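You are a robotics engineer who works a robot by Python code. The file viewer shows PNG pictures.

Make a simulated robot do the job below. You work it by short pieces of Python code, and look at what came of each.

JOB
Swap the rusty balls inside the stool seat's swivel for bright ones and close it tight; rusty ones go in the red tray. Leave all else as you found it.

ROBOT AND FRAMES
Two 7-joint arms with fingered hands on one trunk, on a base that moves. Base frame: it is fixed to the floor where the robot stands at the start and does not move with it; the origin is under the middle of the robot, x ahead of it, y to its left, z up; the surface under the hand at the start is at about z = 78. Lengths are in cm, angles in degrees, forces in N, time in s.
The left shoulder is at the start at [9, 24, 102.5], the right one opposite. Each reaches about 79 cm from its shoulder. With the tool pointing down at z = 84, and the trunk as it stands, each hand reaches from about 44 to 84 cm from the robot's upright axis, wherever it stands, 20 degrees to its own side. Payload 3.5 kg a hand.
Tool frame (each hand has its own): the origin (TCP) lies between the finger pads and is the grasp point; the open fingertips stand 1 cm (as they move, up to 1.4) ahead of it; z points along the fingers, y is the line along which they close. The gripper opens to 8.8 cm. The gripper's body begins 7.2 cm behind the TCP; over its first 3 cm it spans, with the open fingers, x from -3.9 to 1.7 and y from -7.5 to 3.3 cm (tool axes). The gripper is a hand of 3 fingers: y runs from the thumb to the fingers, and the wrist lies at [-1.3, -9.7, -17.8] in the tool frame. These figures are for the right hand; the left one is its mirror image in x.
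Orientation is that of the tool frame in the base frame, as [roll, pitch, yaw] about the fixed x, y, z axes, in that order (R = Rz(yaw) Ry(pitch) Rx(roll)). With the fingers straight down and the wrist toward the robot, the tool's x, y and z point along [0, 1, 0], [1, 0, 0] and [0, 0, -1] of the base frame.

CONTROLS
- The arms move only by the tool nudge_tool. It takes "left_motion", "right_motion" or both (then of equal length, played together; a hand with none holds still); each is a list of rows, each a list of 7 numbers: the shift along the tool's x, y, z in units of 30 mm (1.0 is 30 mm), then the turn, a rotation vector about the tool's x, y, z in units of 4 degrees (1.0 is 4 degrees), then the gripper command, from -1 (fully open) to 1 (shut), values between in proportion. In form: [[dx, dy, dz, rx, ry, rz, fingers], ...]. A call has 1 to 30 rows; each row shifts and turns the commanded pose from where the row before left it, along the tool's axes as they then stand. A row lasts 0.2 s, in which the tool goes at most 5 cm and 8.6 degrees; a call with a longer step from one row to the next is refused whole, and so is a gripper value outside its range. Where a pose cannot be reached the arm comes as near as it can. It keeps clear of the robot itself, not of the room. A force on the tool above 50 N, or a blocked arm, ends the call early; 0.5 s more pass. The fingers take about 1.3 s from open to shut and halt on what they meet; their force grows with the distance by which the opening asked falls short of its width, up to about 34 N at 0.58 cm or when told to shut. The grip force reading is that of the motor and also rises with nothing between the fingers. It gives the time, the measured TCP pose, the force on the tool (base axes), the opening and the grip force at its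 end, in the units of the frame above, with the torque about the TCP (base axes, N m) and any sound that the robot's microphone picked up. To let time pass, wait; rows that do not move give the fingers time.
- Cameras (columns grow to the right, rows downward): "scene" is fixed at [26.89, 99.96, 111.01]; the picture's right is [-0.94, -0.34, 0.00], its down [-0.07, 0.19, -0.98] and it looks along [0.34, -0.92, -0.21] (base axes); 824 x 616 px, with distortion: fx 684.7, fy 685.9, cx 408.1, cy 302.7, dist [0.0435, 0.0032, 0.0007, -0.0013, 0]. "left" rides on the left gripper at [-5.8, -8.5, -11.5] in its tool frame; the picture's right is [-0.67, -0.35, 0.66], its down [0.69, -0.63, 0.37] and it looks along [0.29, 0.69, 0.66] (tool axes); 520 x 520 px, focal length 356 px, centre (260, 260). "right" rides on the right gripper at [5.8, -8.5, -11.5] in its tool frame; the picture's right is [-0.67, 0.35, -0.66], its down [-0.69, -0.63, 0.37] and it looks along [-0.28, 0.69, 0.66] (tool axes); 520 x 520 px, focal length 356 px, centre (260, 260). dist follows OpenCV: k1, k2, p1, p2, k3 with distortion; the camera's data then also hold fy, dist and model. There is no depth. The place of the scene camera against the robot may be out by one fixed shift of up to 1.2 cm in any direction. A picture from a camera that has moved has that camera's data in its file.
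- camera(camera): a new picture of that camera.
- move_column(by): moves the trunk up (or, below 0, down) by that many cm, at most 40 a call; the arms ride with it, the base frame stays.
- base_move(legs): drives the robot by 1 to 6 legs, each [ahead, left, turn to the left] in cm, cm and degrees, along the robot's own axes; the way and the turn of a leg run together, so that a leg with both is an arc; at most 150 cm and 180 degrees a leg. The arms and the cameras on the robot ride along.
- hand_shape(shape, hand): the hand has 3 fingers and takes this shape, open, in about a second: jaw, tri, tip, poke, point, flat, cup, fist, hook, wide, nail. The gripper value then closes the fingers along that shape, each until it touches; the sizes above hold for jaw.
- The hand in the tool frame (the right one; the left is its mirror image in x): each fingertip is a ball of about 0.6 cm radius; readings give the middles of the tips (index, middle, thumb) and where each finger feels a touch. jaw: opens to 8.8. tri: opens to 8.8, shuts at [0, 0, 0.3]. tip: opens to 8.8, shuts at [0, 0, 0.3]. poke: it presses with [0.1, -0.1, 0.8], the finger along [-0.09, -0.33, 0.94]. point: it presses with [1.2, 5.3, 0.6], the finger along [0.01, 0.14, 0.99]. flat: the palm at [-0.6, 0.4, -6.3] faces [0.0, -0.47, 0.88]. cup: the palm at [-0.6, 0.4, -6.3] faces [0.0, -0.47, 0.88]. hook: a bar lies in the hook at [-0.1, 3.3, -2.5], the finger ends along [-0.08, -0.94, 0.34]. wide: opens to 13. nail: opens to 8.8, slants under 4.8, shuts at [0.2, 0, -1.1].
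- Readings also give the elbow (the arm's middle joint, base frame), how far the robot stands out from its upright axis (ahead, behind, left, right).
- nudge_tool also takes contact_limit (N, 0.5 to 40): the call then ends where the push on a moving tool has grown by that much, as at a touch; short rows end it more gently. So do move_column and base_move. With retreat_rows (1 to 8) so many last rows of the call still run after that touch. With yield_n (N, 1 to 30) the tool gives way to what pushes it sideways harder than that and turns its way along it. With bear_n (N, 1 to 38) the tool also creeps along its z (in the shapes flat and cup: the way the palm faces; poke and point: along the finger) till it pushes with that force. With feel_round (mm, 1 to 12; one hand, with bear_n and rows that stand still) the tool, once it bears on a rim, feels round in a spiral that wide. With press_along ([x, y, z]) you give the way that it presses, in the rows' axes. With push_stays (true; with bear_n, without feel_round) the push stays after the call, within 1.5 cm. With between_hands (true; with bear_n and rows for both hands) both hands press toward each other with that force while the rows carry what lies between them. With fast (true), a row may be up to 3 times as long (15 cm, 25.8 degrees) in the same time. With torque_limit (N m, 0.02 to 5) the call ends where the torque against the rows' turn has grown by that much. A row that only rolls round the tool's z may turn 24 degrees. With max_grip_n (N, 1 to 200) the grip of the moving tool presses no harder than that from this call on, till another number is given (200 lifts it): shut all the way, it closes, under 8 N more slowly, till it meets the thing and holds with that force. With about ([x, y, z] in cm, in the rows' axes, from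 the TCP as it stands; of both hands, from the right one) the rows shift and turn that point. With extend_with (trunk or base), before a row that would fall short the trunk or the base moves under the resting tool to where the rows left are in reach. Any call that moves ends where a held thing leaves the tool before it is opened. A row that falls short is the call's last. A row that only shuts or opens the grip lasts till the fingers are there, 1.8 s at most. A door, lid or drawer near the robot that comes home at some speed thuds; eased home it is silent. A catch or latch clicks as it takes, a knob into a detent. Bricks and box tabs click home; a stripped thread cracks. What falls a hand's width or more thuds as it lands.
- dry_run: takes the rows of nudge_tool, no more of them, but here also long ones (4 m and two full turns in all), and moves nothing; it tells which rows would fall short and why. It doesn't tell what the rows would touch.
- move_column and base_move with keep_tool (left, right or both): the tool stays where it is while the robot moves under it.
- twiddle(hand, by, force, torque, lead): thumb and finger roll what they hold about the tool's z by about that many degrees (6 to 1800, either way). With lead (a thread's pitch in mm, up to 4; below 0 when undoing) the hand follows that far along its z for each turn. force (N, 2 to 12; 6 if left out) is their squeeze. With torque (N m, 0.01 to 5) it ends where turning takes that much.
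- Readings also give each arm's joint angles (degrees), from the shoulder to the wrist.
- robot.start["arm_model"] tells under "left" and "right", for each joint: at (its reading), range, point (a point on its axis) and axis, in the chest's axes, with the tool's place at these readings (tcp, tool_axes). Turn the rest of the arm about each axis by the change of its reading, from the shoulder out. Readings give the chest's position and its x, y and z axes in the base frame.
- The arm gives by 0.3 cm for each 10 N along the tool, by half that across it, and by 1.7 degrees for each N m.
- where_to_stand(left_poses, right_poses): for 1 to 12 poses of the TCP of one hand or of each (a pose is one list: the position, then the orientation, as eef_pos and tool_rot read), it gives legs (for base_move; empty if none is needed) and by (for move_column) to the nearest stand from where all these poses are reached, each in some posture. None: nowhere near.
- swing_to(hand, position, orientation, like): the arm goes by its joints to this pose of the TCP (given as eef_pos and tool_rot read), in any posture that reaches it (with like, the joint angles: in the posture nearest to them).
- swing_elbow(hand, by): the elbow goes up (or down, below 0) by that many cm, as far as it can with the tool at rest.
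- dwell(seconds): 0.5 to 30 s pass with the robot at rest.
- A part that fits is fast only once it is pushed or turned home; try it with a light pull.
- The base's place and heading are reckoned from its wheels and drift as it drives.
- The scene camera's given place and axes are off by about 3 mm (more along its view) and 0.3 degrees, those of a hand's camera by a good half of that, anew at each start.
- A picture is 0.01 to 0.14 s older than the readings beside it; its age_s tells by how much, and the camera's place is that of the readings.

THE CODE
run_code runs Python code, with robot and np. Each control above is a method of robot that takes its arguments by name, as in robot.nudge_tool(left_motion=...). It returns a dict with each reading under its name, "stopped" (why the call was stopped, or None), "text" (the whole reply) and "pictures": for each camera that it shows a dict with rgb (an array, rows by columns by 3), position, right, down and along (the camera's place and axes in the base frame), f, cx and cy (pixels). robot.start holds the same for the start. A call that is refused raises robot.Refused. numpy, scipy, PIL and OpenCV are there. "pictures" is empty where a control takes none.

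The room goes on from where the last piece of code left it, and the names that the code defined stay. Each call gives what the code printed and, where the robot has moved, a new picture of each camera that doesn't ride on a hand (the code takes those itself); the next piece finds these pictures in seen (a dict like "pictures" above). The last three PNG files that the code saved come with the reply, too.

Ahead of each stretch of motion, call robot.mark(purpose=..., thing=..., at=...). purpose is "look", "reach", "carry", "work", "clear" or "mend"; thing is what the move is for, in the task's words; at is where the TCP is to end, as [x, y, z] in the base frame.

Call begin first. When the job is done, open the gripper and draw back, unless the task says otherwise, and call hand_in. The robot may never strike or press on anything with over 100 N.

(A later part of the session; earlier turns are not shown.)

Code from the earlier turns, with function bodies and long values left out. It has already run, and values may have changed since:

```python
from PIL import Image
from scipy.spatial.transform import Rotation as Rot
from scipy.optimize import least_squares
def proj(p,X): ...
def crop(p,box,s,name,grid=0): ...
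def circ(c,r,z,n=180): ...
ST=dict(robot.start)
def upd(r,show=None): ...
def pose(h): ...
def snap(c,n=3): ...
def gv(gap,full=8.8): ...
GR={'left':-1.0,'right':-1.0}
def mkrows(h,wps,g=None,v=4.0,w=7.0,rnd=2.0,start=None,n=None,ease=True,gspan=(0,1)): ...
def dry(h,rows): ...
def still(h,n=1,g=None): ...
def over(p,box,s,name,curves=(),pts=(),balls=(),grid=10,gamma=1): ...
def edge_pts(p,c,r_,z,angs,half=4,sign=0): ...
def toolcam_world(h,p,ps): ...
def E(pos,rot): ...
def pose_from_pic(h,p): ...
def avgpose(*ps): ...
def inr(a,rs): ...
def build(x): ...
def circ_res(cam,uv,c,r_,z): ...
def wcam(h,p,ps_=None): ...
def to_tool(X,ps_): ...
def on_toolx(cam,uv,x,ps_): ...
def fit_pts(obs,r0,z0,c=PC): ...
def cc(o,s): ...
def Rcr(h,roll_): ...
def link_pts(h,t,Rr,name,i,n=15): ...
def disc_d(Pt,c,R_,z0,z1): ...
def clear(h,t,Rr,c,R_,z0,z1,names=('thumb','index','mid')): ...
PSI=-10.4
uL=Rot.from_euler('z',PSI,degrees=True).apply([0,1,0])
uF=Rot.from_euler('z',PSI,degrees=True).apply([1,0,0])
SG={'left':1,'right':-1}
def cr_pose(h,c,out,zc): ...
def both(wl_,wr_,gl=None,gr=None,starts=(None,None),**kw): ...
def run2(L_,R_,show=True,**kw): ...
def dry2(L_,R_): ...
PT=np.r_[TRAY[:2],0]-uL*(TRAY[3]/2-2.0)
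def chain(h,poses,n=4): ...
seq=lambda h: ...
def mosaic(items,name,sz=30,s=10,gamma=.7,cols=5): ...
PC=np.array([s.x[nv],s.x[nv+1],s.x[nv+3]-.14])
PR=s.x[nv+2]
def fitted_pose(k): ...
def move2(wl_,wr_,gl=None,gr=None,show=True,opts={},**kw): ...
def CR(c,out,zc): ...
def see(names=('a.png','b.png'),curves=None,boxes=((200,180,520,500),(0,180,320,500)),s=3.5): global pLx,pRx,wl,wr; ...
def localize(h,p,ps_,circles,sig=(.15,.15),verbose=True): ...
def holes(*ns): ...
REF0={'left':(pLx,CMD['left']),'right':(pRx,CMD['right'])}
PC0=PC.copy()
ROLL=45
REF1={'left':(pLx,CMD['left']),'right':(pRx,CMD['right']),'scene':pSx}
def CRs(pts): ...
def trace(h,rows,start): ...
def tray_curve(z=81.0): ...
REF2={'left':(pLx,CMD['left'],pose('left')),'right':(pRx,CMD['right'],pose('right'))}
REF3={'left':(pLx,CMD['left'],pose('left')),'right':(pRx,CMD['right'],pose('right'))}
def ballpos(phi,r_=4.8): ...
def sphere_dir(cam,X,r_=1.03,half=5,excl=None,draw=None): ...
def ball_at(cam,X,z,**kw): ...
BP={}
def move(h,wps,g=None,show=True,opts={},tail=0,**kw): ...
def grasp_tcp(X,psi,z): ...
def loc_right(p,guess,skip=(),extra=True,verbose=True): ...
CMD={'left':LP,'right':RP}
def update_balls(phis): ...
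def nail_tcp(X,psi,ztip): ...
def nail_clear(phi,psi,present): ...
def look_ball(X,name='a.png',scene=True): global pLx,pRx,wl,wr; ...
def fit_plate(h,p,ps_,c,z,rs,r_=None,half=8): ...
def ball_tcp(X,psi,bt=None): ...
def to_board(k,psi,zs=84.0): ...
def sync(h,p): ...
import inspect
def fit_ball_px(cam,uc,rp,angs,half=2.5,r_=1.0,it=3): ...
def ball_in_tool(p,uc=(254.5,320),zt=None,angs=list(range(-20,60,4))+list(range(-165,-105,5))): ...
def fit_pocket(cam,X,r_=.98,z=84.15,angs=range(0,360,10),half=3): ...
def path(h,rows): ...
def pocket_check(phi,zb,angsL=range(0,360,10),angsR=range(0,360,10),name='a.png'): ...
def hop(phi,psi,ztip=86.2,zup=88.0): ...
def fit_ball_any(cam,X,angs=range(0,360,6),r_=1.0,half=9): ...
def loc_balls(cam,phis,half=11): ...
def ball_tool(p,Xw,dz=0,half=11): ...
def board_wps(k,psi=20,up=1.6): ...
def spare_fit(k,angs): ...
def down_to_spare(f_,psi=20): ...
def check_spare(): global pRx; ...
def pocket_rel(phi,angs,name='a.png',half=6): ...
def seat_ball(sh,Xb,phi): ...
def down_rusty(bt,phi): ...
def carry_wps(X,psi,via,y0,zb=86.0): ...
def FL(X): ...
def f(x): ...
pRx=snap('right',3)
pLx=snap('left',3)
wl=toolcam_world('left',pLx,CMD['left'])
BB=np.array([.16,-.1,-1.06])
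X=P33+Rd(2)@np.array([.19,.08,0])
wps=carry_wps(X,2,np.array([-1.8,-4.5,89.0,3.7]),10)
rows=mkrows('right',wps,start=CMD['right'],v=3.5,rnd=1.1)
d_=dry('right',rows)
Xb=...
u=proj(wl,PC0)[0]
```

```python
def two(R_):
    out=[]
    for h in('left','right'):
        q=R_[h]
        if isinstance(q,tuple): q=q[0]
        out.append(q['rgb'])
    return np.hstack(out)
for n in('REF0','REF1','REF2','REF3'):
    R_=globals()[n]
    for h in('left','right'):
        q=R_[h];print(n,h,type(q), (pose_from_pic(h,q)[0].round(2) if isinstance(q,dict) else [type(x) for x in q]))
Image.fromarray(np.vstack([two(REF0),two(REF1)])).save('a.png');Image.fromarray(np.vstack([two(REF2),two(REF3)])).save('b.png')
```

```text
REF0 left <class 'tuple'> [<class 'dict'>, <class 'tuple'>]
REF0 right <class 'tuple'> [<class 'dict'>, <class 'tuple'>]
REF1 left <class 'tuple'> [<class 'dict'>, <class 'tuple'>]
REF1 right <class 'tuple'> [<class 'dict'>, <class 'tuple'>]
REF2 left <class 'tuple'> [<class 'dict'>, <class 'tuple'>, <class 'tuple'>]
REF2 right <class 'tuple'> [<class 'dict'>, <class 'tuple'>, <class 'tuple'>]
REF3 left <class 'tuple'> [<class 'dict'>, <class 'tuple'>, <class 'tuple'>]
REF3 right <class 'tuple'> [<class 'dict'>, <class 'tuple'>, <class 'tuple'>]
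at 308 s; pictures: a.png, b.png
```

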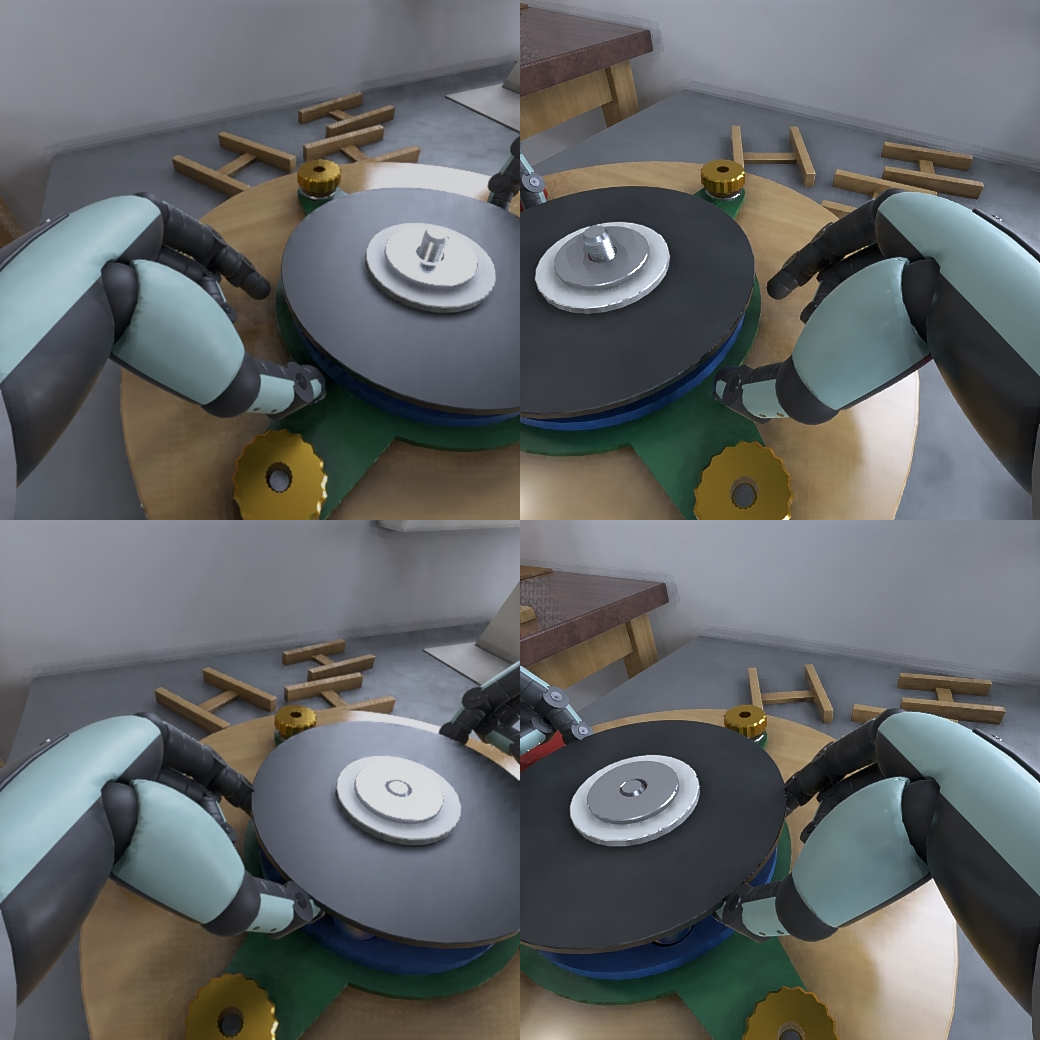

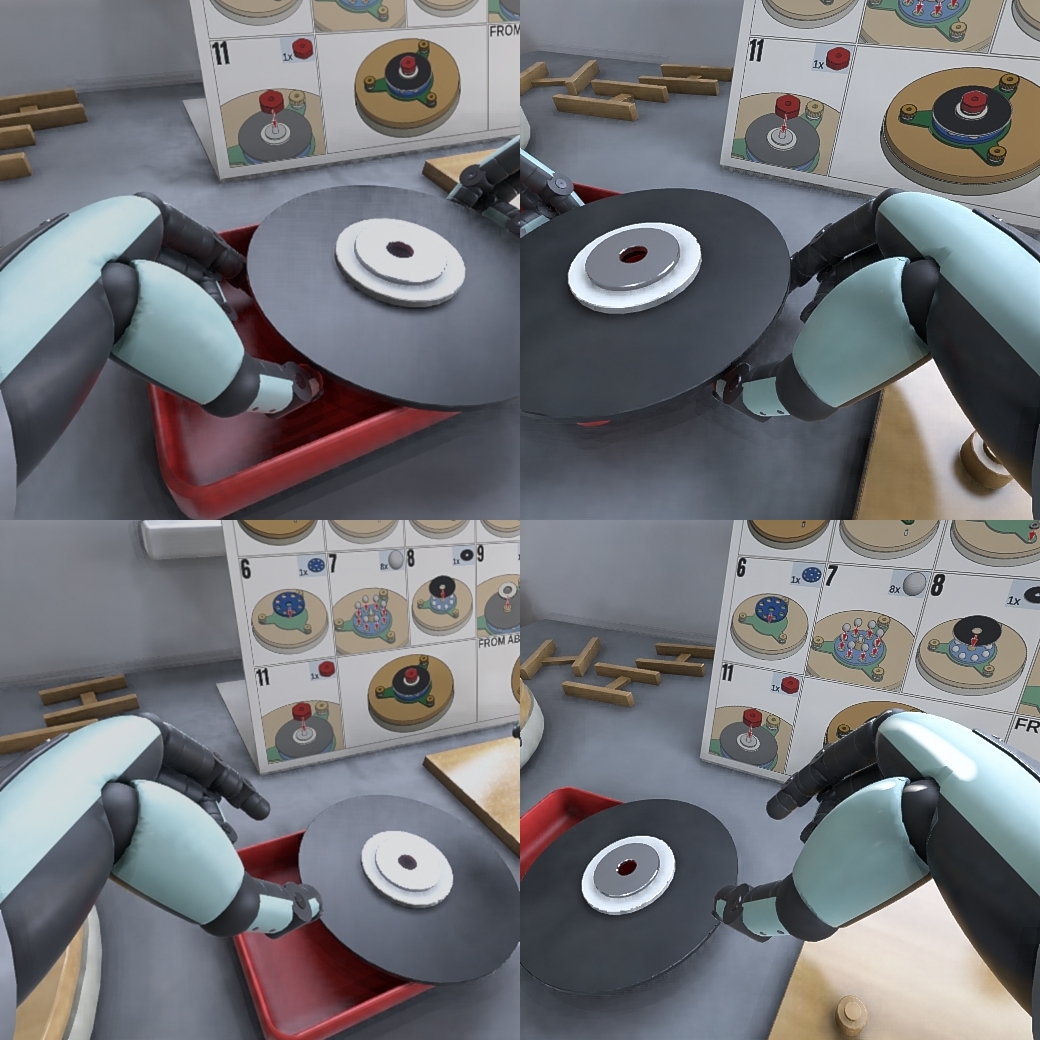

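```python
def crc(h,ps_,c):
    tipc=ps_[0]+ps_[1]@[0,-.03,.33];d=tipc-np.r_[np.array(c)[:2],0];return np.round([d@uF,SG[h]*(d@uL),tipc[2]],2)
for n,c in(('REF0',PC),('REF1',PC),('REF2',PT),('REF3',PT)):
    R_=globals()[n]
    for h in('left','right'):
        print(n,h,[crc(h,x,c).tolist() for x in R_[h][1:]],crc(h,pose_from_pic(h,R_[h][0]),c))
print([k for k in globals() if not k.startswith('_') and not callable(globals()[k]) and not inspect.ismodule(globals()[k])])
```

```text
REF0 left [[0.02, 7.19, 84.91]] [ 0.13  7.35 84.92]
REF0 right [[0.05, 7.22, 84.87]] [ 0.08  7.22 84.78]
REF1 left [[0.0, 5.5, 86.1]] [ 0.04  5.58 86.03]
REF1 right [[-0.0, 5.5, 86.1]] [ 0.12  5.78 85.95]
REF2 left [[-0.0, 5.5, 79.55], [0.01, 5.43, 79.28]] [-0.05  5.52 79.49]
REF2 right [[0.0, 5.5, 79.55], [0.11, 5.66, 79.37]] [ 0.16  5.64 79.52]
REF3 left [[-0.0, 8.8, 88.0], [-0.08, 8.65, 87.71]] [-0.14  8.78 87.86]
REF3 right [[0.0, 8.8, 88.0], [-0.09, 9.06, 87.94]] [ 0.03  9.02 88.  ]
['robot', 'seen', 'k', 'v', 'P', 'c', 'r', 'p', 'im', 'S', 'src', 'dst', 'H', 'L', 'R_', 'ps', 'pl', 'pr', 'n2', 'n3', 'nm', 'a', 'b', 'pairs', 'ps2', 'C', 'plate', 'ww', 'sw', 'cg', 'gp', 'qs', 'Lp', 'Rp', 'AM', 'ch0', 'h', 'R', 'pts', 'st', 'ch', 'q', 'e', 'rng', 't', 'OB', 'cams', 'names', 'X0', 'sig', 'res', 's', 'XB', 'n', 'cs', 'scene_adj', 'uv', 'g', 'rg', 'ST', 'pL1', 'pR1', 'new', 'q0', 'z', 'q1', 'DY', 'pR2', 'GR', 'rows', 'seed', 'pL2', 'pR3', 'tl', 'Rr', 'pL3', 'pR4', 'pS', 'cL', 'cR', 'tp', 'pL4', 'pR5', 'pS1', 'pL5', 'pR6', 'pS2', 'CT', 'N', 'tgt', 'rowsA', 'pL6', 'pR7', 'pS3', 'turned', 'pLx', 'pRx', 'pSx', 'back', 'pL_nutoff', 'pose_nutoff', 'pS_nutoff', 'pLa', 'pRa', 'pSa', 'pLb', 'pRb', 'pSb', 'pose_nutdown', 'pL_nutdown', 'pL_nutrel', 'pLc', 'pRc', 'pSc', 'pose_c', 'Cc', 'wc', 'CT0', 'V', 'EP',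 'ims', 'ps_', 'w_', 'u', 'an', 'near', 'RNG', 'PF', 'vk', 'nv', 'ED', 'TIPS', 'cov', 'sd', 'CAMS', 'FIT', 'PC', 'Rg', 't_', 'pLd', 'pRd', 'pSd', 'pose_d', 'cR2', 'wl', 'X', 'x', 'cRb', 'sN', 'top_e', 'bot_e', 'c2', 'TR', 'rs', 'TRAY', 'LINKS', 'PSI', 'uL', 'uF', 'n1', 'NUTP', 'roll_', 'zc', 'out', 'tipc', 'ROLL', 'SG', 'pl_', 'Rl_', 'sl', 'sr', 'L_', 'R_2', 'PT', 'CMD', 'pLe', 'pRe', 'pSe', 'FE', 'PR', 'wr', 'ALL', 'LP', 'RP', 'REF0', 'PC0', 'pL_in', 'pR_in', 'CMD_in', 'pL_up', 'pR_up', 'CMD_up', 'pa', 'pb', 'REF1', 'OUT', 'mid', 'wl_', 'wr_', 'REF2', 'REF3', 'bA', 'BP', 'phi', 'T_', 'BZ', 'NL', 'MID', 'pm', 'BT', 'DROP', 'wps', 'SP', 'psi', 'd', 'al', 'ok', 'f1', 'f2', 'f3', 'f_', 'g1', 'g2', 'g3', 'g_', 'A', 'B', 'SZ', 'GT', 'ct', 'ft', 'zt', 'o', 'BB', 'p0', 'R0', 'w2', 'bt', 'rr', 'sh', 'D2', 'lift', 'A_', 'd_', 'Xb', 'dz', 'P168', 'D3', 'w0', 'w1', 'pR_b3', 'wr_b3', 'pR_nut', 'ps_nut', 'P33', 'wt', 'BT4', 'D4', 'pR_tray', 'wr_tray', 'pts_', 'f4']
at 308 s; pictures: none, as the robot has not moved
```

```python
CMD['left']=avgpose(pose('left'),pose_from_pic('left',pLx),CMD['left'])
aL=cr_pose('left',PT,8.8,88);aR=cr_pose('right',PT,8.8,88)
pl0,Rl0=CMD['left'];pr0,Rr0=CMD['right']
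def blend(Ra,Rb,f): return Rot.from_rotvec(Rot.from_matrix(Rb@Ra.T).as_rotvec()*f).as_matrix()@Ra
wr_=[(pr0+[0,0,5.2],Rr0),(np.array([68.5,29,90.2]),blend(Rr0,aR[1],.2)),(aR[0]+[2,6,1.8],blend(Rr0,aR[1],.9)),aR]
wl_=[(pl0+[-.3,-2,0],blend(Rl0,aL[1],.2)),(np.array([63.5,36,92.8]),blend(Rl0,aL[1],.65)),(aL[0]+[1,6,2.5],blend(Rl0,aL[1],.95)),aL]
L_,R_=both(wl_,wr_,starts=(CMD['left'],CMD['right']),v=3.2,w=6,rnd=1.1)
d_=dry2(L_,R_)
PLp,PRp=path('left',L_),path('right',R_);print(np.c_[PLp,PRp,np.linalg.norm(PLp-PRp,axis=1)].round(1))
```

```text
DRY 21 every row is in reach
left fingertips at the last pose, as now bent (base frame): [[62.4, 10.3, 87.9], [60.2, 14.3, 90.3], [57.3, 11.3, 87.9]]
right fingertips at the last pose, as now bent (base frame): [[58.5, -7.6, 88.9], [55.7, -9.9, 90.5], [54.3, -6.9, 89.0]]
[[65.9 52.9 92.9 71.4 36.7 84.2 19.2]
 [65.8 52.6 92.9 71.4 36.7 85.5 18.4]
 [65.8 52.  92.9 71.4 36.7 87.6 17.2]
 [65.6 51.2 92.9 70.9 35.3 89.1 17.1]
 [65.3 49.  92.9 69.8 32.5 89.6 17.4]
 [64.9 46.2 92.9 68.8 29.6 90.1 17.2]
 [64.5 43.4 92.9 67.7 26.7 90.2 17.2]
 [64.1 40.5 92.8 66.8 23.7 90.2 17.2]
 [63.7 37.7 92.8 65.8 20.7 90.2 17.3]
 [63.3 34.9 92.7 64.8 17.8 90.1 17.3]
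 [63.  31.9 92.4 63.8 14.8 90.1 17.3]
 [62.6 29.  92.  62.9 11.8 90.1 17.3]
 [62.2 26.1 91.7 61.9  8.9 90.1 17.3]
 [61.8 23.2 91.4 60.9  5.9 90.1 17.4]
 [61.4 20.3 91.1 59.9  3.  90.1 17.4]
 [61.1 17.6 90.7 59.   0.2 90.  17.5]
 [60.7 15.4 90.  58.3 -2.2 89.6 17.7]
 [60.4 13.5 89.3 57.6 -4.1 89.  17.8]
 [60.2 12.1 88.7 57.1 -5.6 88.6 18. ]
 [60.  11.3 88.4 56.8 -6.5 88.3 18. ]
 [60.  11.  88.2 56.7 -6.8 88.2 18.1]]
at 308 s; pictures: scene
```

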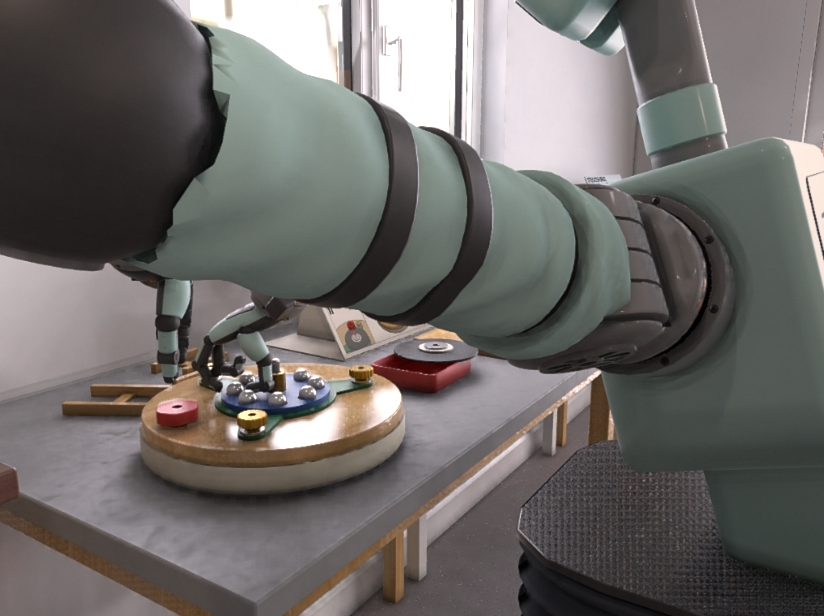

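```python
robot.mark(purpose='reach',thing='top plate of the swivel',at=[float(x) for x in cr_pose('right',PT,5.5,79.6)[0]])
r=move2(wl_,wr_,v=3.2,w=6,rnd=1.1)
if not r['stopped']:
    r=upd(robot.hand_shape(shape='tip',hand='right'),'right');GR['right']=-1.0
pLx=snap('left');pRx=snap('right')
for h,p_ in(('left',pLx),('right',pRx)): print(h,crc(h,pose(h),PT),crc(h,pose_from_pic(h,p_),PT))
Image.fromarray(np.vstack([np.hstack([pLx['rgb'],pRx['rgb']]),two(REF3)])).save('a.png')
```

```text
t 312.7 stopped: None
  left [59.75, 10.98, 88.1] [-179.8, 44.7, 79.7] F [-0.5, 0.2, -0.6] T [-0.02, 0.0, 0.0] gap 3.79 grip 0.0 
     tips [[0.03, 2.56, 0.35], [0.67, -0.37, -3.88], [-0.03, -2.61, 0.3]] q [91.4, 29.4, -68.3, 112.0, 53.8, -81.2, 148.0] elb [60.68, 53.62, 97.47]
  right [56.85, -6.85, 88.24] [180.0, -45.2, 79.7] F [0.1, 0.4, -0.8] T [-0.02, 0.01, 0.01] gap 3.03 grip 0.2 
     tips [[0.06, 2.04, -0.95], [-0.69, -0.26, -4.02], [0.08, -2.22, -1.11]] q [5.6, 106.4, -4.8, 107.6, 163.2, -32.4, 0.2] elb [17.35, -17.93, 109.62]
  > left joints allow a turn about the tool's z of: [360.0, -30.0]
  > right joints allow a turn about the tool's z of: [110.0, -70.0]
t 313.6 stopped: None
  right [56.85, -6.86, 88.23] [180.0, -45.2, 79.7] F [0.5, -0.2, -0.1] T [-0.02, -0.01, -0.03] gap 7.81 grip 0.0 
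     tips [[0.0, 4.88, 0.23], [-0.69, -0.26, -4.02], [0.2, -5.02, 0.05]] q [5.6, 106.4, -4.8, 107.6, 163.2, -32.4, 0.2] elb [17.35, -17.93, 109.62]
left [ 0.06  8.83 87.89] [-0.04  8.92 88.03]
right [ 0.15  8.87 88.  ] [ 0.21  8.89 87.97]
at 314 s; pictures: scene, a.png
```

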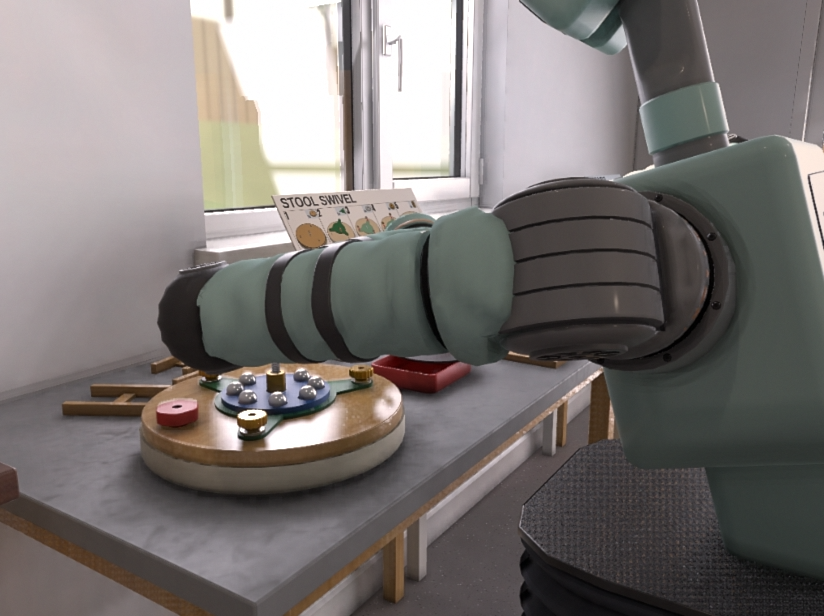

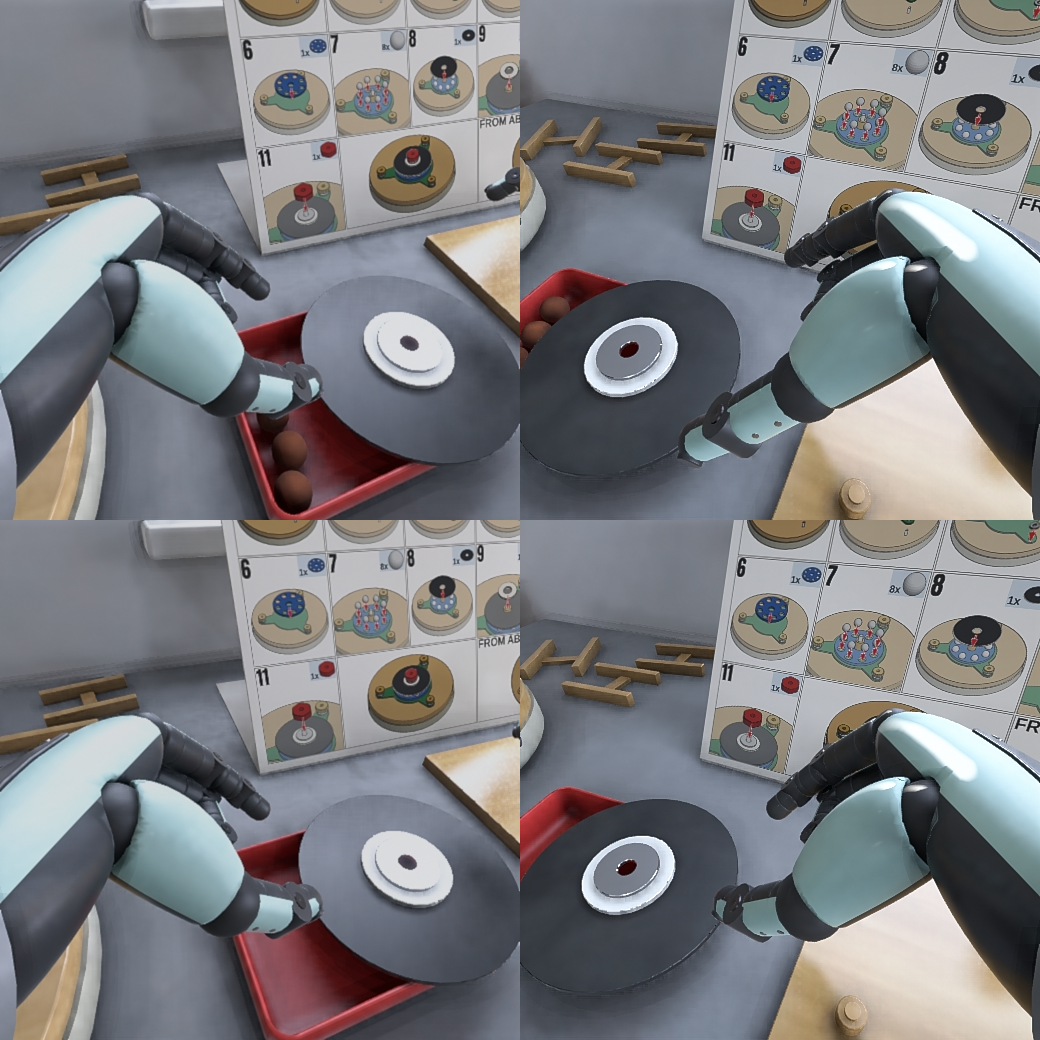

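```python
for h,p_ in(('left',pLx),('right',pRx)): CMD[h]=avgpose(pose(h),pose_from_pic(h,p_),CMD[h])
def CRs(c,lst): return [cr_pose('left',c,o_,z_) for o_,z_ in lst],[cr_pose('right',c,o_,z_) for o_,z_ in lst]
wl_,wr_=CRs(PT,[(8.3,83.5),(7.5,81.6)])
L_,R_=both(wl_,wr_,gv(4.0),gv(4.0),starts=(CMD['left'],CMD['right']),v=1.4,rnd=.6,gspan=(0,.6));print(len(L_),[round(x[6],2) for x in R_])
r=move2(wl_,wr_,gl=gv(4.0),gr=gv(4.0),v=1.4,rnd=.6,gspan=(0,.6))
pLx=snap('left');pRx=snap('right')
for h,p_ in(('left',pLx),('right',pRx)): print(h,crc(h,pose(h),PT),crc(h,pose_from_pic(h,p_),PT))
Image.fromarray(np.hstack([pLx['rgb'],pRx['rgb']])).save('a.png')
```

```text
6 [-0.7, -0.39, -0.09, 0.09, 0.09, 0.09]
t 316.1 stopped: None
  left [59.76, 9.69, 81.71] [179.9, 45.0, 79.6] F [0.7, 0.5, -0.1] T [-0.01, 0.03, 0.03] gap 3.79 grip 0.1 
     tips [[0.03, 2.56, 0.35], [0.67, -0.37, -3.88], [-0.03, -2.61, 0.3]] q [86.0, 25.3, -73.4, 106.8, 42.4, -76.0, 148.8] elb [59.8, 52.64, 93.94]
  right [56.74, -5.22, 81.57] [-179.9, -45.2, 79.6] F [-1.1, -0.4, 0.4] T [-0.01, 0.0, 0.05] gap 3.92 grip 0.1 
     tips [[0.03, 2.56, 0.31], [-0.73, -0.23, -3.85], [0.02, -2.63, 0.32]] q [13.8, 92.6, -13.5, 109.1, 138.3, -30.6, 12.6] elb [17.06, -18.67, 102.17]
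  > left joints allow a turn about the tool's z of: [350.0, -50.0]
  > right joints allow a turn about the tool's z of: [10.0, -80.0]
left [ 0.02  7.46 81.48] [-0.03  7.52 81.58]
right [-0.26  7.28 81.34] [-0.14  7.3  81.44]
at 316 s; pictures: scene, a.png
```

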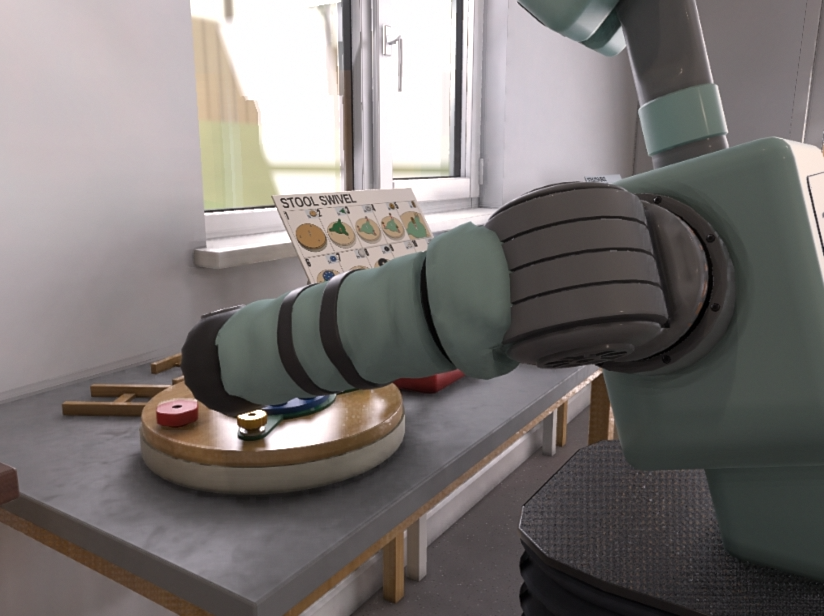

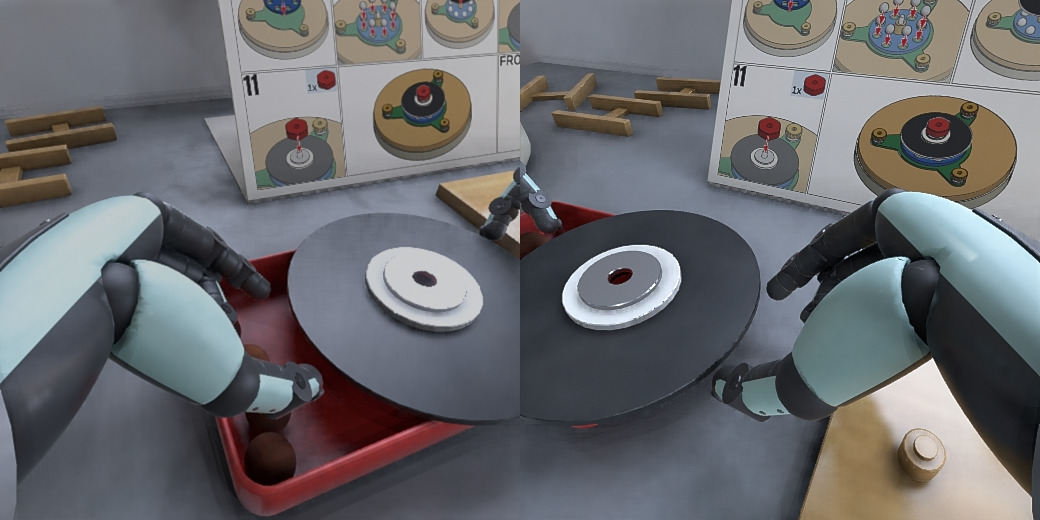

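```python
RSL=[(300,360),(0,75),(130,215)];RSR=[(0,60),(150,300),(330,360)]
def plate_fit(h,p,ps_,c,z,name=None,rs=None,half=8):
    w_=toolcam_world(h,p,ps_);c=np.array(c[:2],float);rs=rs or ([(345,360),(0,55),(75,105),(135,205)] if h=='left' else [(335,360),(0,25),(140,200),(250,275),(295,335)])
    for hf in(half,3):
        e=np.array([x[0] for x in edge_pts(w_,c,PR,z,[a for a in range(0,360,3) if inr(a,rs)],hf) if x[1]>1.0])
        s=least_squares(lambda x:circ_res(w_,e,x[:2],PR,x[2]),[*c,z],loss='soft_l1');c=s.x[:2];z=s.x[2]
    return s.x,float(np.sqrt(np.mean(s.fun**2))),w_
ims=[]
for h,p_ in(('left',pLx),('right',pRx)):
    ps_=avgpose(pose(h),pose_from_pic(h,p_));ps_=(ps_[0],avgpose(ps_,CMD[h])[1])
    x,rms,w_=plate_fit(h,p_,ps_,PT,81.5);print(h,x.round(2),round(rms,2),'hand rel plate',crc(h,ps_,x)-[0,0,x[2]])
    ims.append(over(w_,(240,180,520,460) if h=='left' else (0,180,280,460),2.5,None,curves=[circ(x,PR,x[2],120)],gamma=.7,grid=20))
    for R_ in(REF2,):
        x,rms,w_=plate_fit(h,R_[h][0],R_[h][1],PT,81.5);print('  REF2',x.round(2),round(rms,2),'hand rel plate',crc(h,R_[h][1],x)-[0,0,x[2]])
    x,rms,w_=plate_fit(h,REF1[h][0],REF1[h][1],PC,87.2);print('  REF1',x.round(2),round(rms,2),'hand rel plate',crc(h,REF1[h][1],x)-[0,0,x[2]])
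Image.fromarray(np.hstack(ims)).save('a.png')
```

```text
left [58.47  2.04 81.28] 0.25 hand rel plate [-0.17  7.55  0.25]
  REF2 [58.36  2.2  81.81] 0.76 hand rel plate [-0.03  5.42 -2.26]
  REF1 [67.59 34.14 87.11] 0.41 hand rel plate [-0.19  5.66 -1.01]
right [58.42  1.86 81.3 ] 0.62 hand rel plate [-0.34  7.04  0.09]
  REF2 [58.33  2.06 81.52] 0.89 hand rel plate [-0.02  5.43 -1.97]
  REF1 [67.29 34.39 87.37] 0.65 hand rel plate [ 0.14  5.54 -1.27]
at 316 s; pictures: a.png
```

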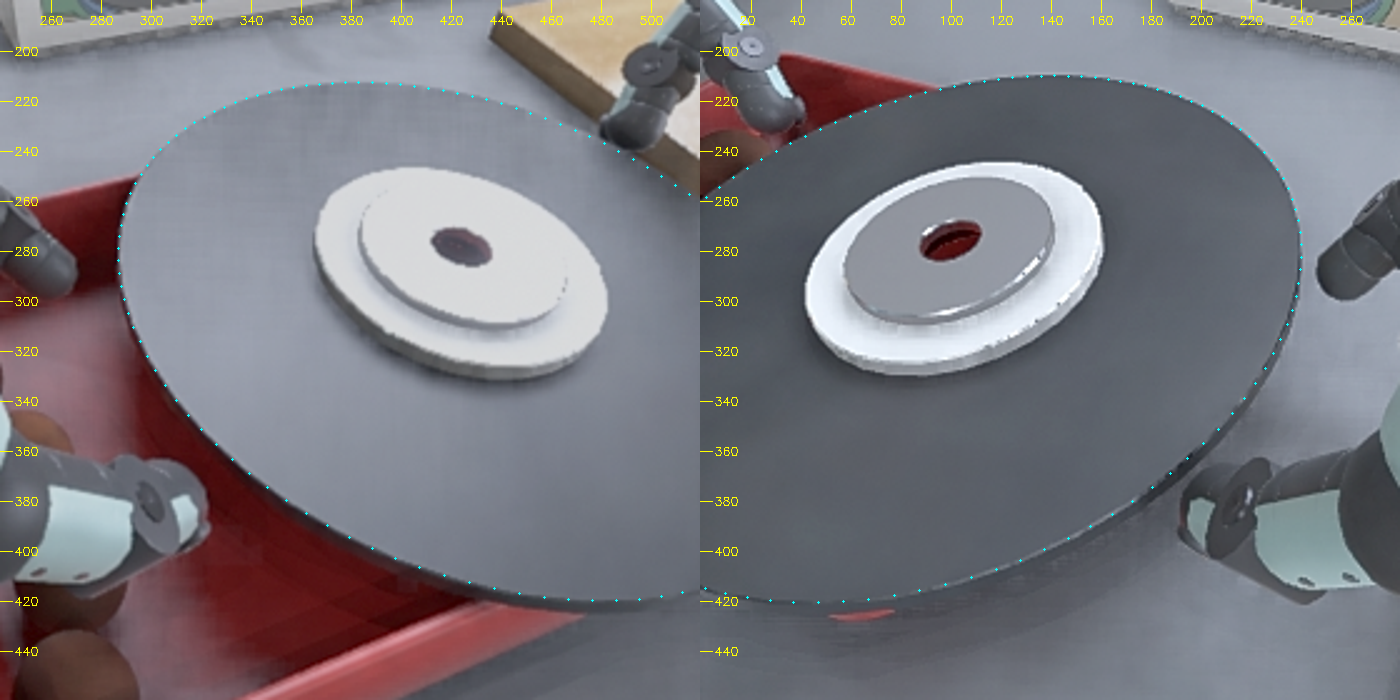

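```python
PT2=np.array([58.45,1.96,0])
for h,p_ in(('left',pLx),('right',pRx)):
    ps_=avgpose(pose(h),pose_from_pic(h,p_));CMD[h]=(ps_[0],avgpose(ps_,CMD[h])[1]);print(crc(h,CMD[h],PT2))
wl_,wr_=CRs(PT2,[(7.05,80.95),(5.55,79.6)])
r=move2(wl_,wr_,v=.7,rnd=.3,opts=dict(contact_limit=3))
pLx=snap('left');pRx=snap('right');ims=[]
def plate_rel(c,z,name='a.png'):
    ims=[];out={}
    for h,p_ in(('left',pLx),('right',pRx)):
        ps_=avgpose(pose(h),pose_from_pic(h,p_));ps_=(ps_[0],avgpose(ps_,CMD[h])[1])
        x,rms,w_=plate_fit(h,p_,ps_,c,z);print(h,x.round(2),round(rms,2),'hand rel plate',(crc(h,ps_,x)-[0,0,x[2]]).round(2),'hand',crc(h,ps_,c))
        ims.append(over(w_,(220,160,520,460) if h=='left' else (0,160,300,460),2.5,None,curves=[circ(x,PR,x[2],120)],gamma=.7,grid=20));out[h]=(x,w_,ps_)
    Image.fromarray(np.hstack(ims)).save(name);return out
o_=plate_rel(PT2,81.3)
```

```text
[-0.16  7.64 81.53]
[-0.36  7.15 81.39]
t 317.9 stopped: None
  left [59.57, 7.57, 79.99] [179.9, 45.0, 79.6] F [-0.7, -0.7, 0.9] T [0.01, 0.0, 0.01] gap 3.79 grip 0.1 
     tips [[0.03, 2.56, 0.35], [0.67, -0.37, -3.88], [-0.03, -2.61, 0.3]] q [85.0, 20.9, -74.3, 101.3, 39.4, -74.0, 148.1] elb [59.05, 50.87, 92.59]
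  right [57.29, -3.73, 79.9] [-180.0, -44.7, 79.2] F [-0.5, 0.4, 1.2] T [-0.02, -0.01, -0.01] gap 3.92 grip 0.0 
     tips [[0.03, 2.56, 0.31], [-0.73, -0.23, -3.85], [0.02, -2.63, 0.32]] q [19.2, 91.0, -20.9, 110.7, 130.4, -26.1, 16.6] elb [17.97, -18.89, 101.14]
  > left joints allow a turn about the tool's z of: [350.0, -50.0]
  > right joints allow a turn about the tool's z of: [10.0, -80.0]
left [58.46  1.96 81.31] 0.18 hand rel plate [-0.04  5.49 -1.58] hand [-0.03  5.5  79.73]
right [58.34  1.96 81.4 ] 0.53 hand rel plate [ 0.02  5.52 -1.75] hand [-0.09  5.54 79.65]
at 318 s; pictures: scene, a.png
```

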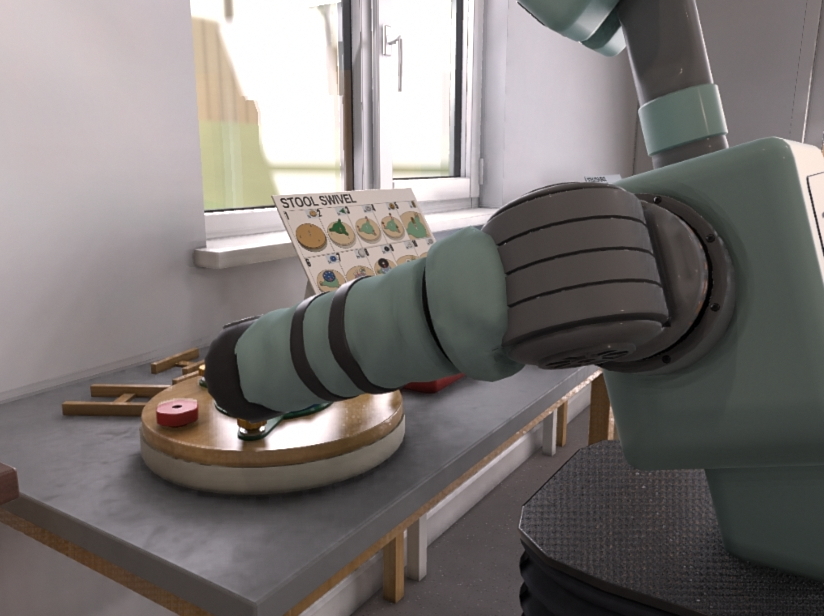

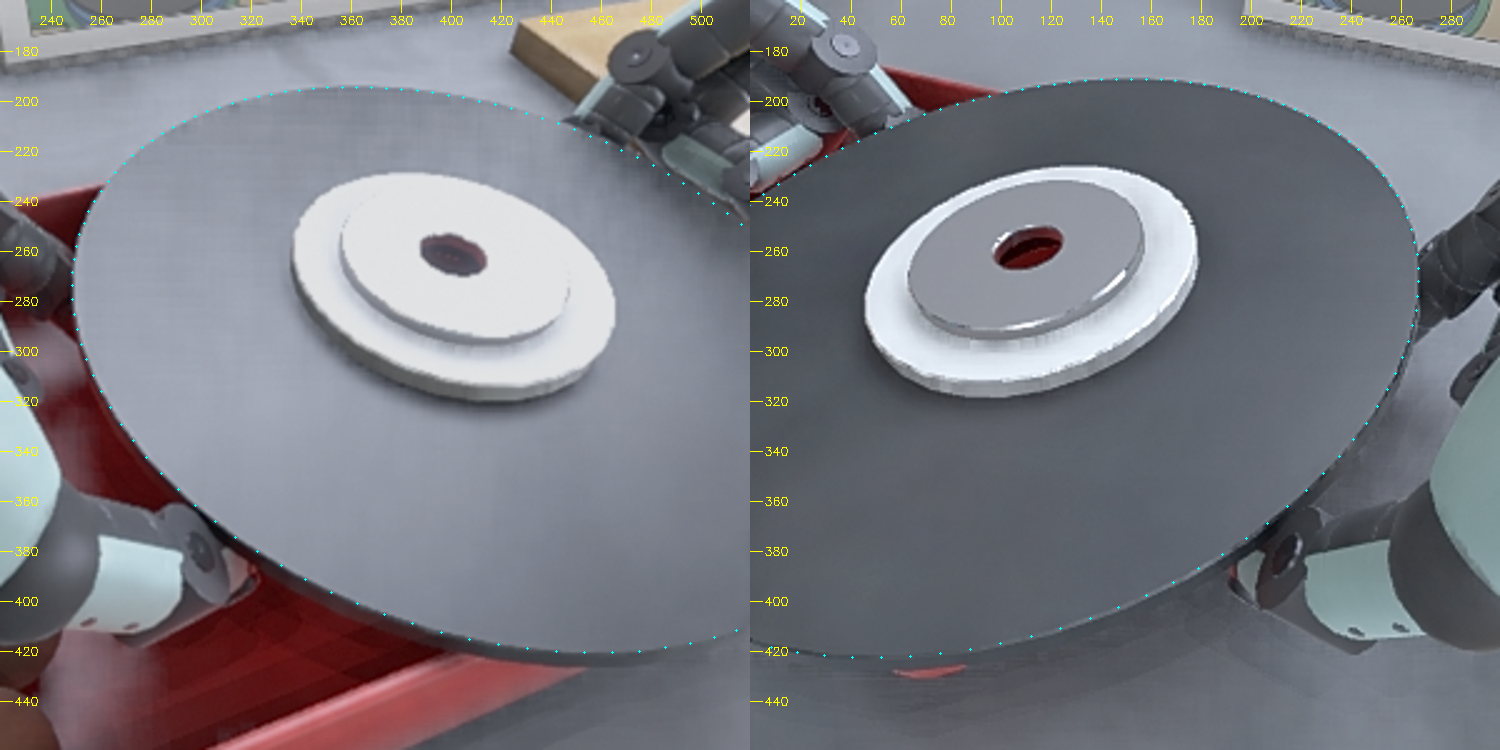

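```python
robot.mark(purpose='carry',thing='top plate with its washers',at=[float(x) for x in cr_pose('right',PC,5.6,84.8)[0]])
wl_,wr_=CRs(PT2,[(5.55,81.7)])
L_,R_=both(wl_,wr_,starts=(CMD['left'],CMD['right']),v=.45)
r=run2(L_+still('left',2),R_+still('right',2));CMD['left']=wl_[-1];CMD['right']=wr_[-1]
print(ST['left_mean force'],ST['right_mean force'])
pLx=snap('left');pRx=snap('right');o_=plate_rel(PT2,82.85)
```

```text
t 319.8 stopped: None
  left [59.54, 7.54, 81.87] [179.9, 45.0, 79.7] F [0.6, 1.9, -1.9] T [-0.04, -0.02, -0.01] gap 3.94 grip 0.0 
     tips [[0.03, 2.56, 0.35], [0.67, -0.37, -3.88], [-0.05, -2.7, 0.17]] q [87.5, 21.8, -73.6, 102.9, 42.7, -75.8, 148.9] elb [59.49, 50.66, 94.3]
  right [57.37, -3.9, 82.02] [-180.0, -44.7, 79.2] F [-0.2, -2.3, -2.2] T [0.01, 0.01, -0.02] gap 4.02 grip 0.0 
     tips [[0.03, 2.56, 0.31], [-0.73, -0.23, -3.85], [0.02, -2.63, 0.32]] q [18.3, 94.2, -18.1, 112.0, 132.9, -26.7, 17.8] elb [17.81, -19.22, 102.88]
  > left_touch: [[-0.53, 3.02, -0.53], -, [-0.52, -2.94, -0.66]]
  > right_touch: [[0.51, 2.9, -0.4], -, [0.49, -2.85, -0.49]]
  > left joints allow a turn about the tool's z of: [350.0, -50.0]
  > right joints allow a turn about the tool's z of: [10.0, -80.0]
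[0.74, 2.39, -2.48] [-0.35, -2.13, -2.69]
left [58.68  1.95 82.92] 0.7 hand rel plate [-0.11  5.51 -1.22] hand [ 0.12  5.55 81.7 ]
right [58.33  1.74 83.15] 0.57 hand rel plate [ 0.08  5.48 -1.27] hand [-0.01  5.72 81.88]
at 320 s; pictures: scene, a.png
```

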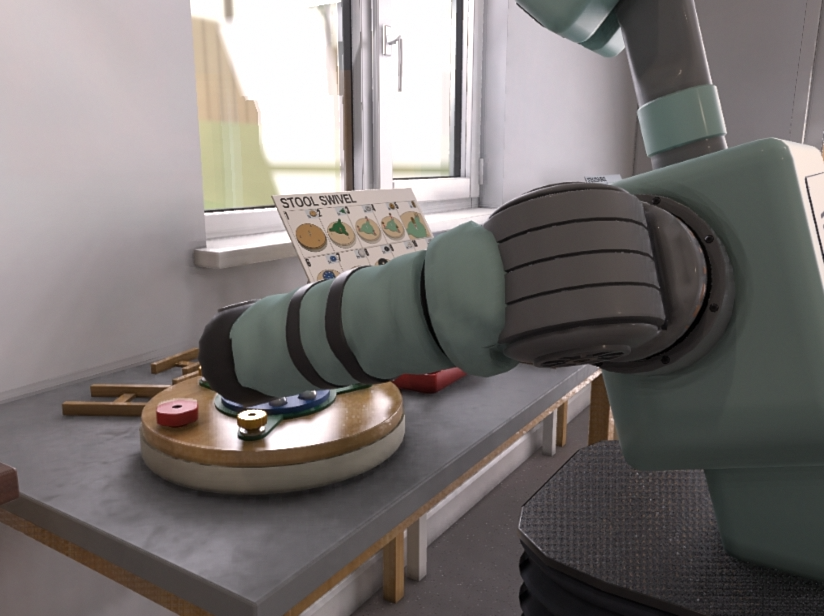

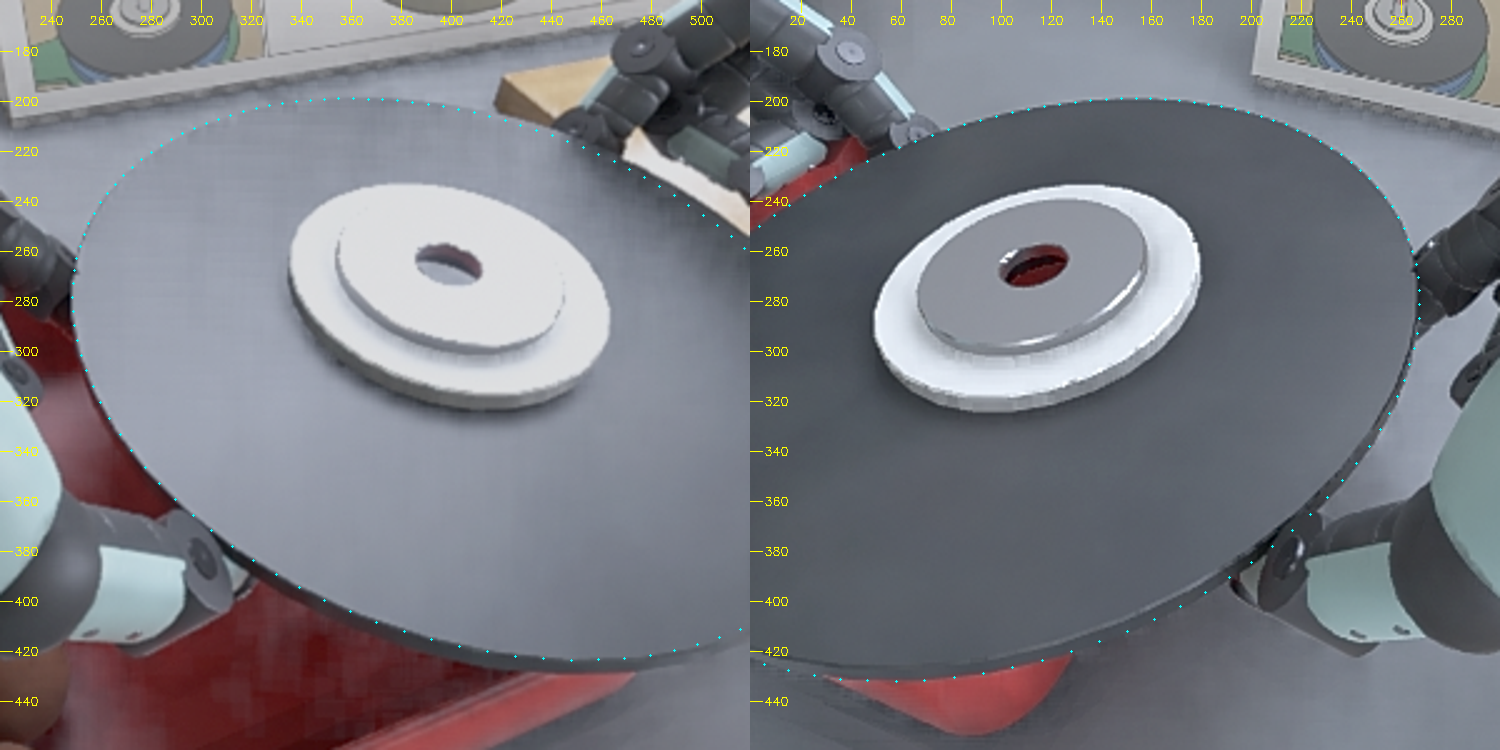

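```python
REF4={'left':(pLx,o_['left'][2]),'right':(pRx,o_['right'][2])}
uu=np.r_[PC[:2]-PT2[:2],0];Ltr=np.linalg.norm(uu);uu/=Ltr
stations=[(PT2+uu*.8,87.5),(PT2+uu*6,90.2),(np.r_[PC[:2],0]-uu*3,90.2),(PC,89.3)]
wl_=[cr_pose('left',c_,5.55,z_) for c_,z_ in stations];wr_=[cr_pose('right',c_,5.55,z_) for c_,z_ in stations]
L_,R_=both(wl_,wr_,starts=(CMD['left'],CMD['right']),v=1.8,rnd=1.5);d_=dry2(L_,R_)
PLp,PRp=path('left',L_),path('right',R_);print(np.c_[PLp,PRp,np.linalg.norm(PLp-PRp,axis=1)].round(2))
```

```text
DRY 28 every row is in reach
left fingertips at the last pose, as now bent (base frame): [[71.0, 39.2, 89.2], [68.8, 43.3, 91.7], [65.8, 40.3, 89.4]]
right fingertips at the last pose, as now bent (base frame): [[69.0, 28.3, 89.4], [65.5, 25.5, 91.9], [63.8, 29.3, 89.4]]
[[59.53  7.67 82.13 57.44 -3.71 82.13 11.57]
 [59.55  7.75 82.72 57.46 -3.63 82.72 11.57]
 [59.59  7.87 83.67 57.5  -3.5  83.67 11.57]
 [59.64  8.05 84.92 57.55 -3.32 84.92 11.57]
 [59.72  8.36 86.36 57.63 -3.02 86.36 11.57]
 [59.92  9.06 87.69 57.83 -2.32 87.69 11.57]
 [60.26 10.32 88.71 58.18 -1.06 88.71 11.57]
 [60.68 11.83 89.53 58.6   0.45 89.53 11.57]
 [61.13 13.42 90.14 59.04  2.04 90.14 11.57]
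 [61.59 15.1  90.39 59.5   3.72 90.39 11.57]
 [62.07 16.82 90.43 59.98  5.44 90.43 11.57]
 [62.55 18.55 90.43 60.46  7.18 90.43 11.57]
 [63.03 20.29 90.43 60.94  8.91 90.43 11.57]
 [63.51 22.02 90.43 61.42 10.65 90.43 11.57]
 [63.99 23.76 90.43 61.9  12.38 90.43 11.57]
 [64.47 25.49 90.43 62.39 14.12 90.43 11.57]
 [64.95 27.23 90.43 62.87 15.85 90.43 11.57]
 [65.44 28.96 90.43 63.35 17.58 90.43 11.57]
 [65.92 30.69 90.43 63.83 19.32 90.43 11.57]
 [66.39 32.39 90.43 64.3  21.01 90.43 11.57]
 [66.84 34.01 90.43 64.75 22.63 90.43 11.57]
 [67.25 35.5  90.4  65.16 24.12 90.4  11.57]
 [67.62 36.82 90.3  65.53 25.45 90.3  11.57]
 [67.93 37.94 90.1  65.84 26.57 90.1  11.57]
 [68.17 38.83 89.88 66.09 27.46 89.88 11.57]
 [68.35 39.48 89.69 66.27 28.11 89.69 11.57]
 [68.46 39.88 89.57 66.38 28.5  89.57 11.57]
 [68.5  40.01 89.53 66.41 28.64 89.53 11.57]]
at 320 s; pictures: scene
```

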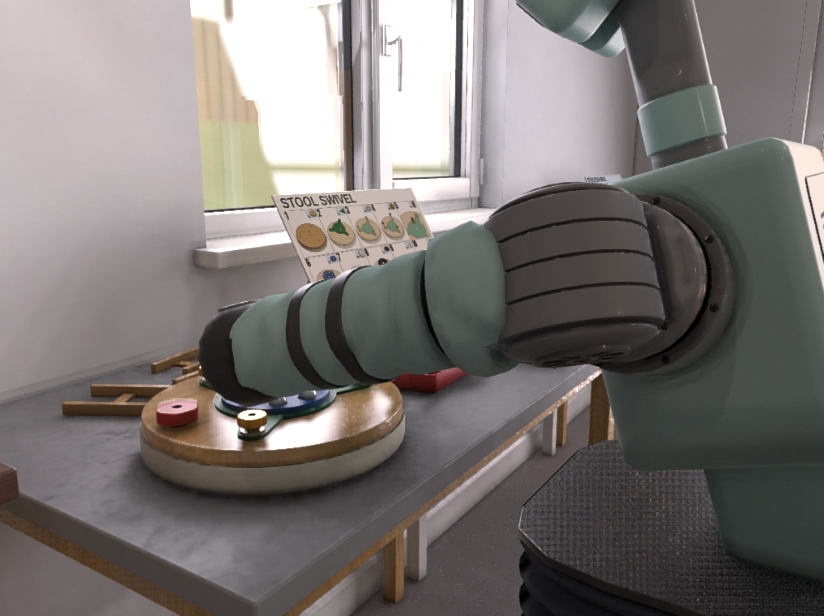

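```python
r=run2(L_+still('left',2),R_+still('right',2));CMD['left']=wl_[-1];CMD['right']=wr_[-1]
print(ST['left_mean force'],ST['right_mean force'])
pLx=snap('left',4);pRx=snap('right',4);o_=plate_rel(PC,90.5,'b.png')
Image.fromarray(np.hstack([pLx['rgb'],pRx['rgb']])).save('a.png')
```

```text
t 325.9 stopped: None
  left [68.59, 40.17, 89.48] [179.9, 45.2, 79.9] F [0.3, 2.8, -2.2] T [0.03, -0.01, 0.02] gap 4.0 grip 0.1 
     tips [[-0.02, 2.5, 0.37], [0.67, -0.37, -3.88], [0.01, -2.76, 0.34]] q [71.7, 89.6, -57.3, 130.5, 68.1, -36.2, 106.8] elb [49.47, 81.09, 105.8]
  right [66.4, 28.69, 89.7] [-180.0, -44.7, 79.1] F [-1.5, -2.5, -2.3] T [0.04, 0.04, 0.02] gap 3.88 grip 0.0 
     tips [[0.03, 2.56, 0.31], [-0.73, -0.23, -3.85], [0.02, -2.63, 0.32]] q [75.5, 47.1, -49.9, 121.7, 63.7, -74.1, 122.3] elb [42.44, -8.03, 94.03]
  > left_touch: [[-0.26, 2.77, -0.2], -, [-0.48, -2.8, -0.54]]
  > right_touch: [[0.14, 2.82, -0.1], -, [0.5, -2.81, -0.4]]
  > left joints allow a turn about the tool's z of: [20.0, -110.0]
  > right joints allow a turn about the tool's z of: [50.0, -50.0]
[0.3, 3.0, -2.37] [-0.26, -3.14, -2.04]
left [67.7  34.42 90.15] 1.21 hand rel plate [-0.21  5.63 -0.88] hand [ 0.04  5.76 89.27]
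right [67.89 34.46 89.85] 0.86 hand rel plate [-0.4   5.71 -0.41] hand [ 0.03  5.49 89.44]
at 326 s; pictures: scene, b.png, a.png
```

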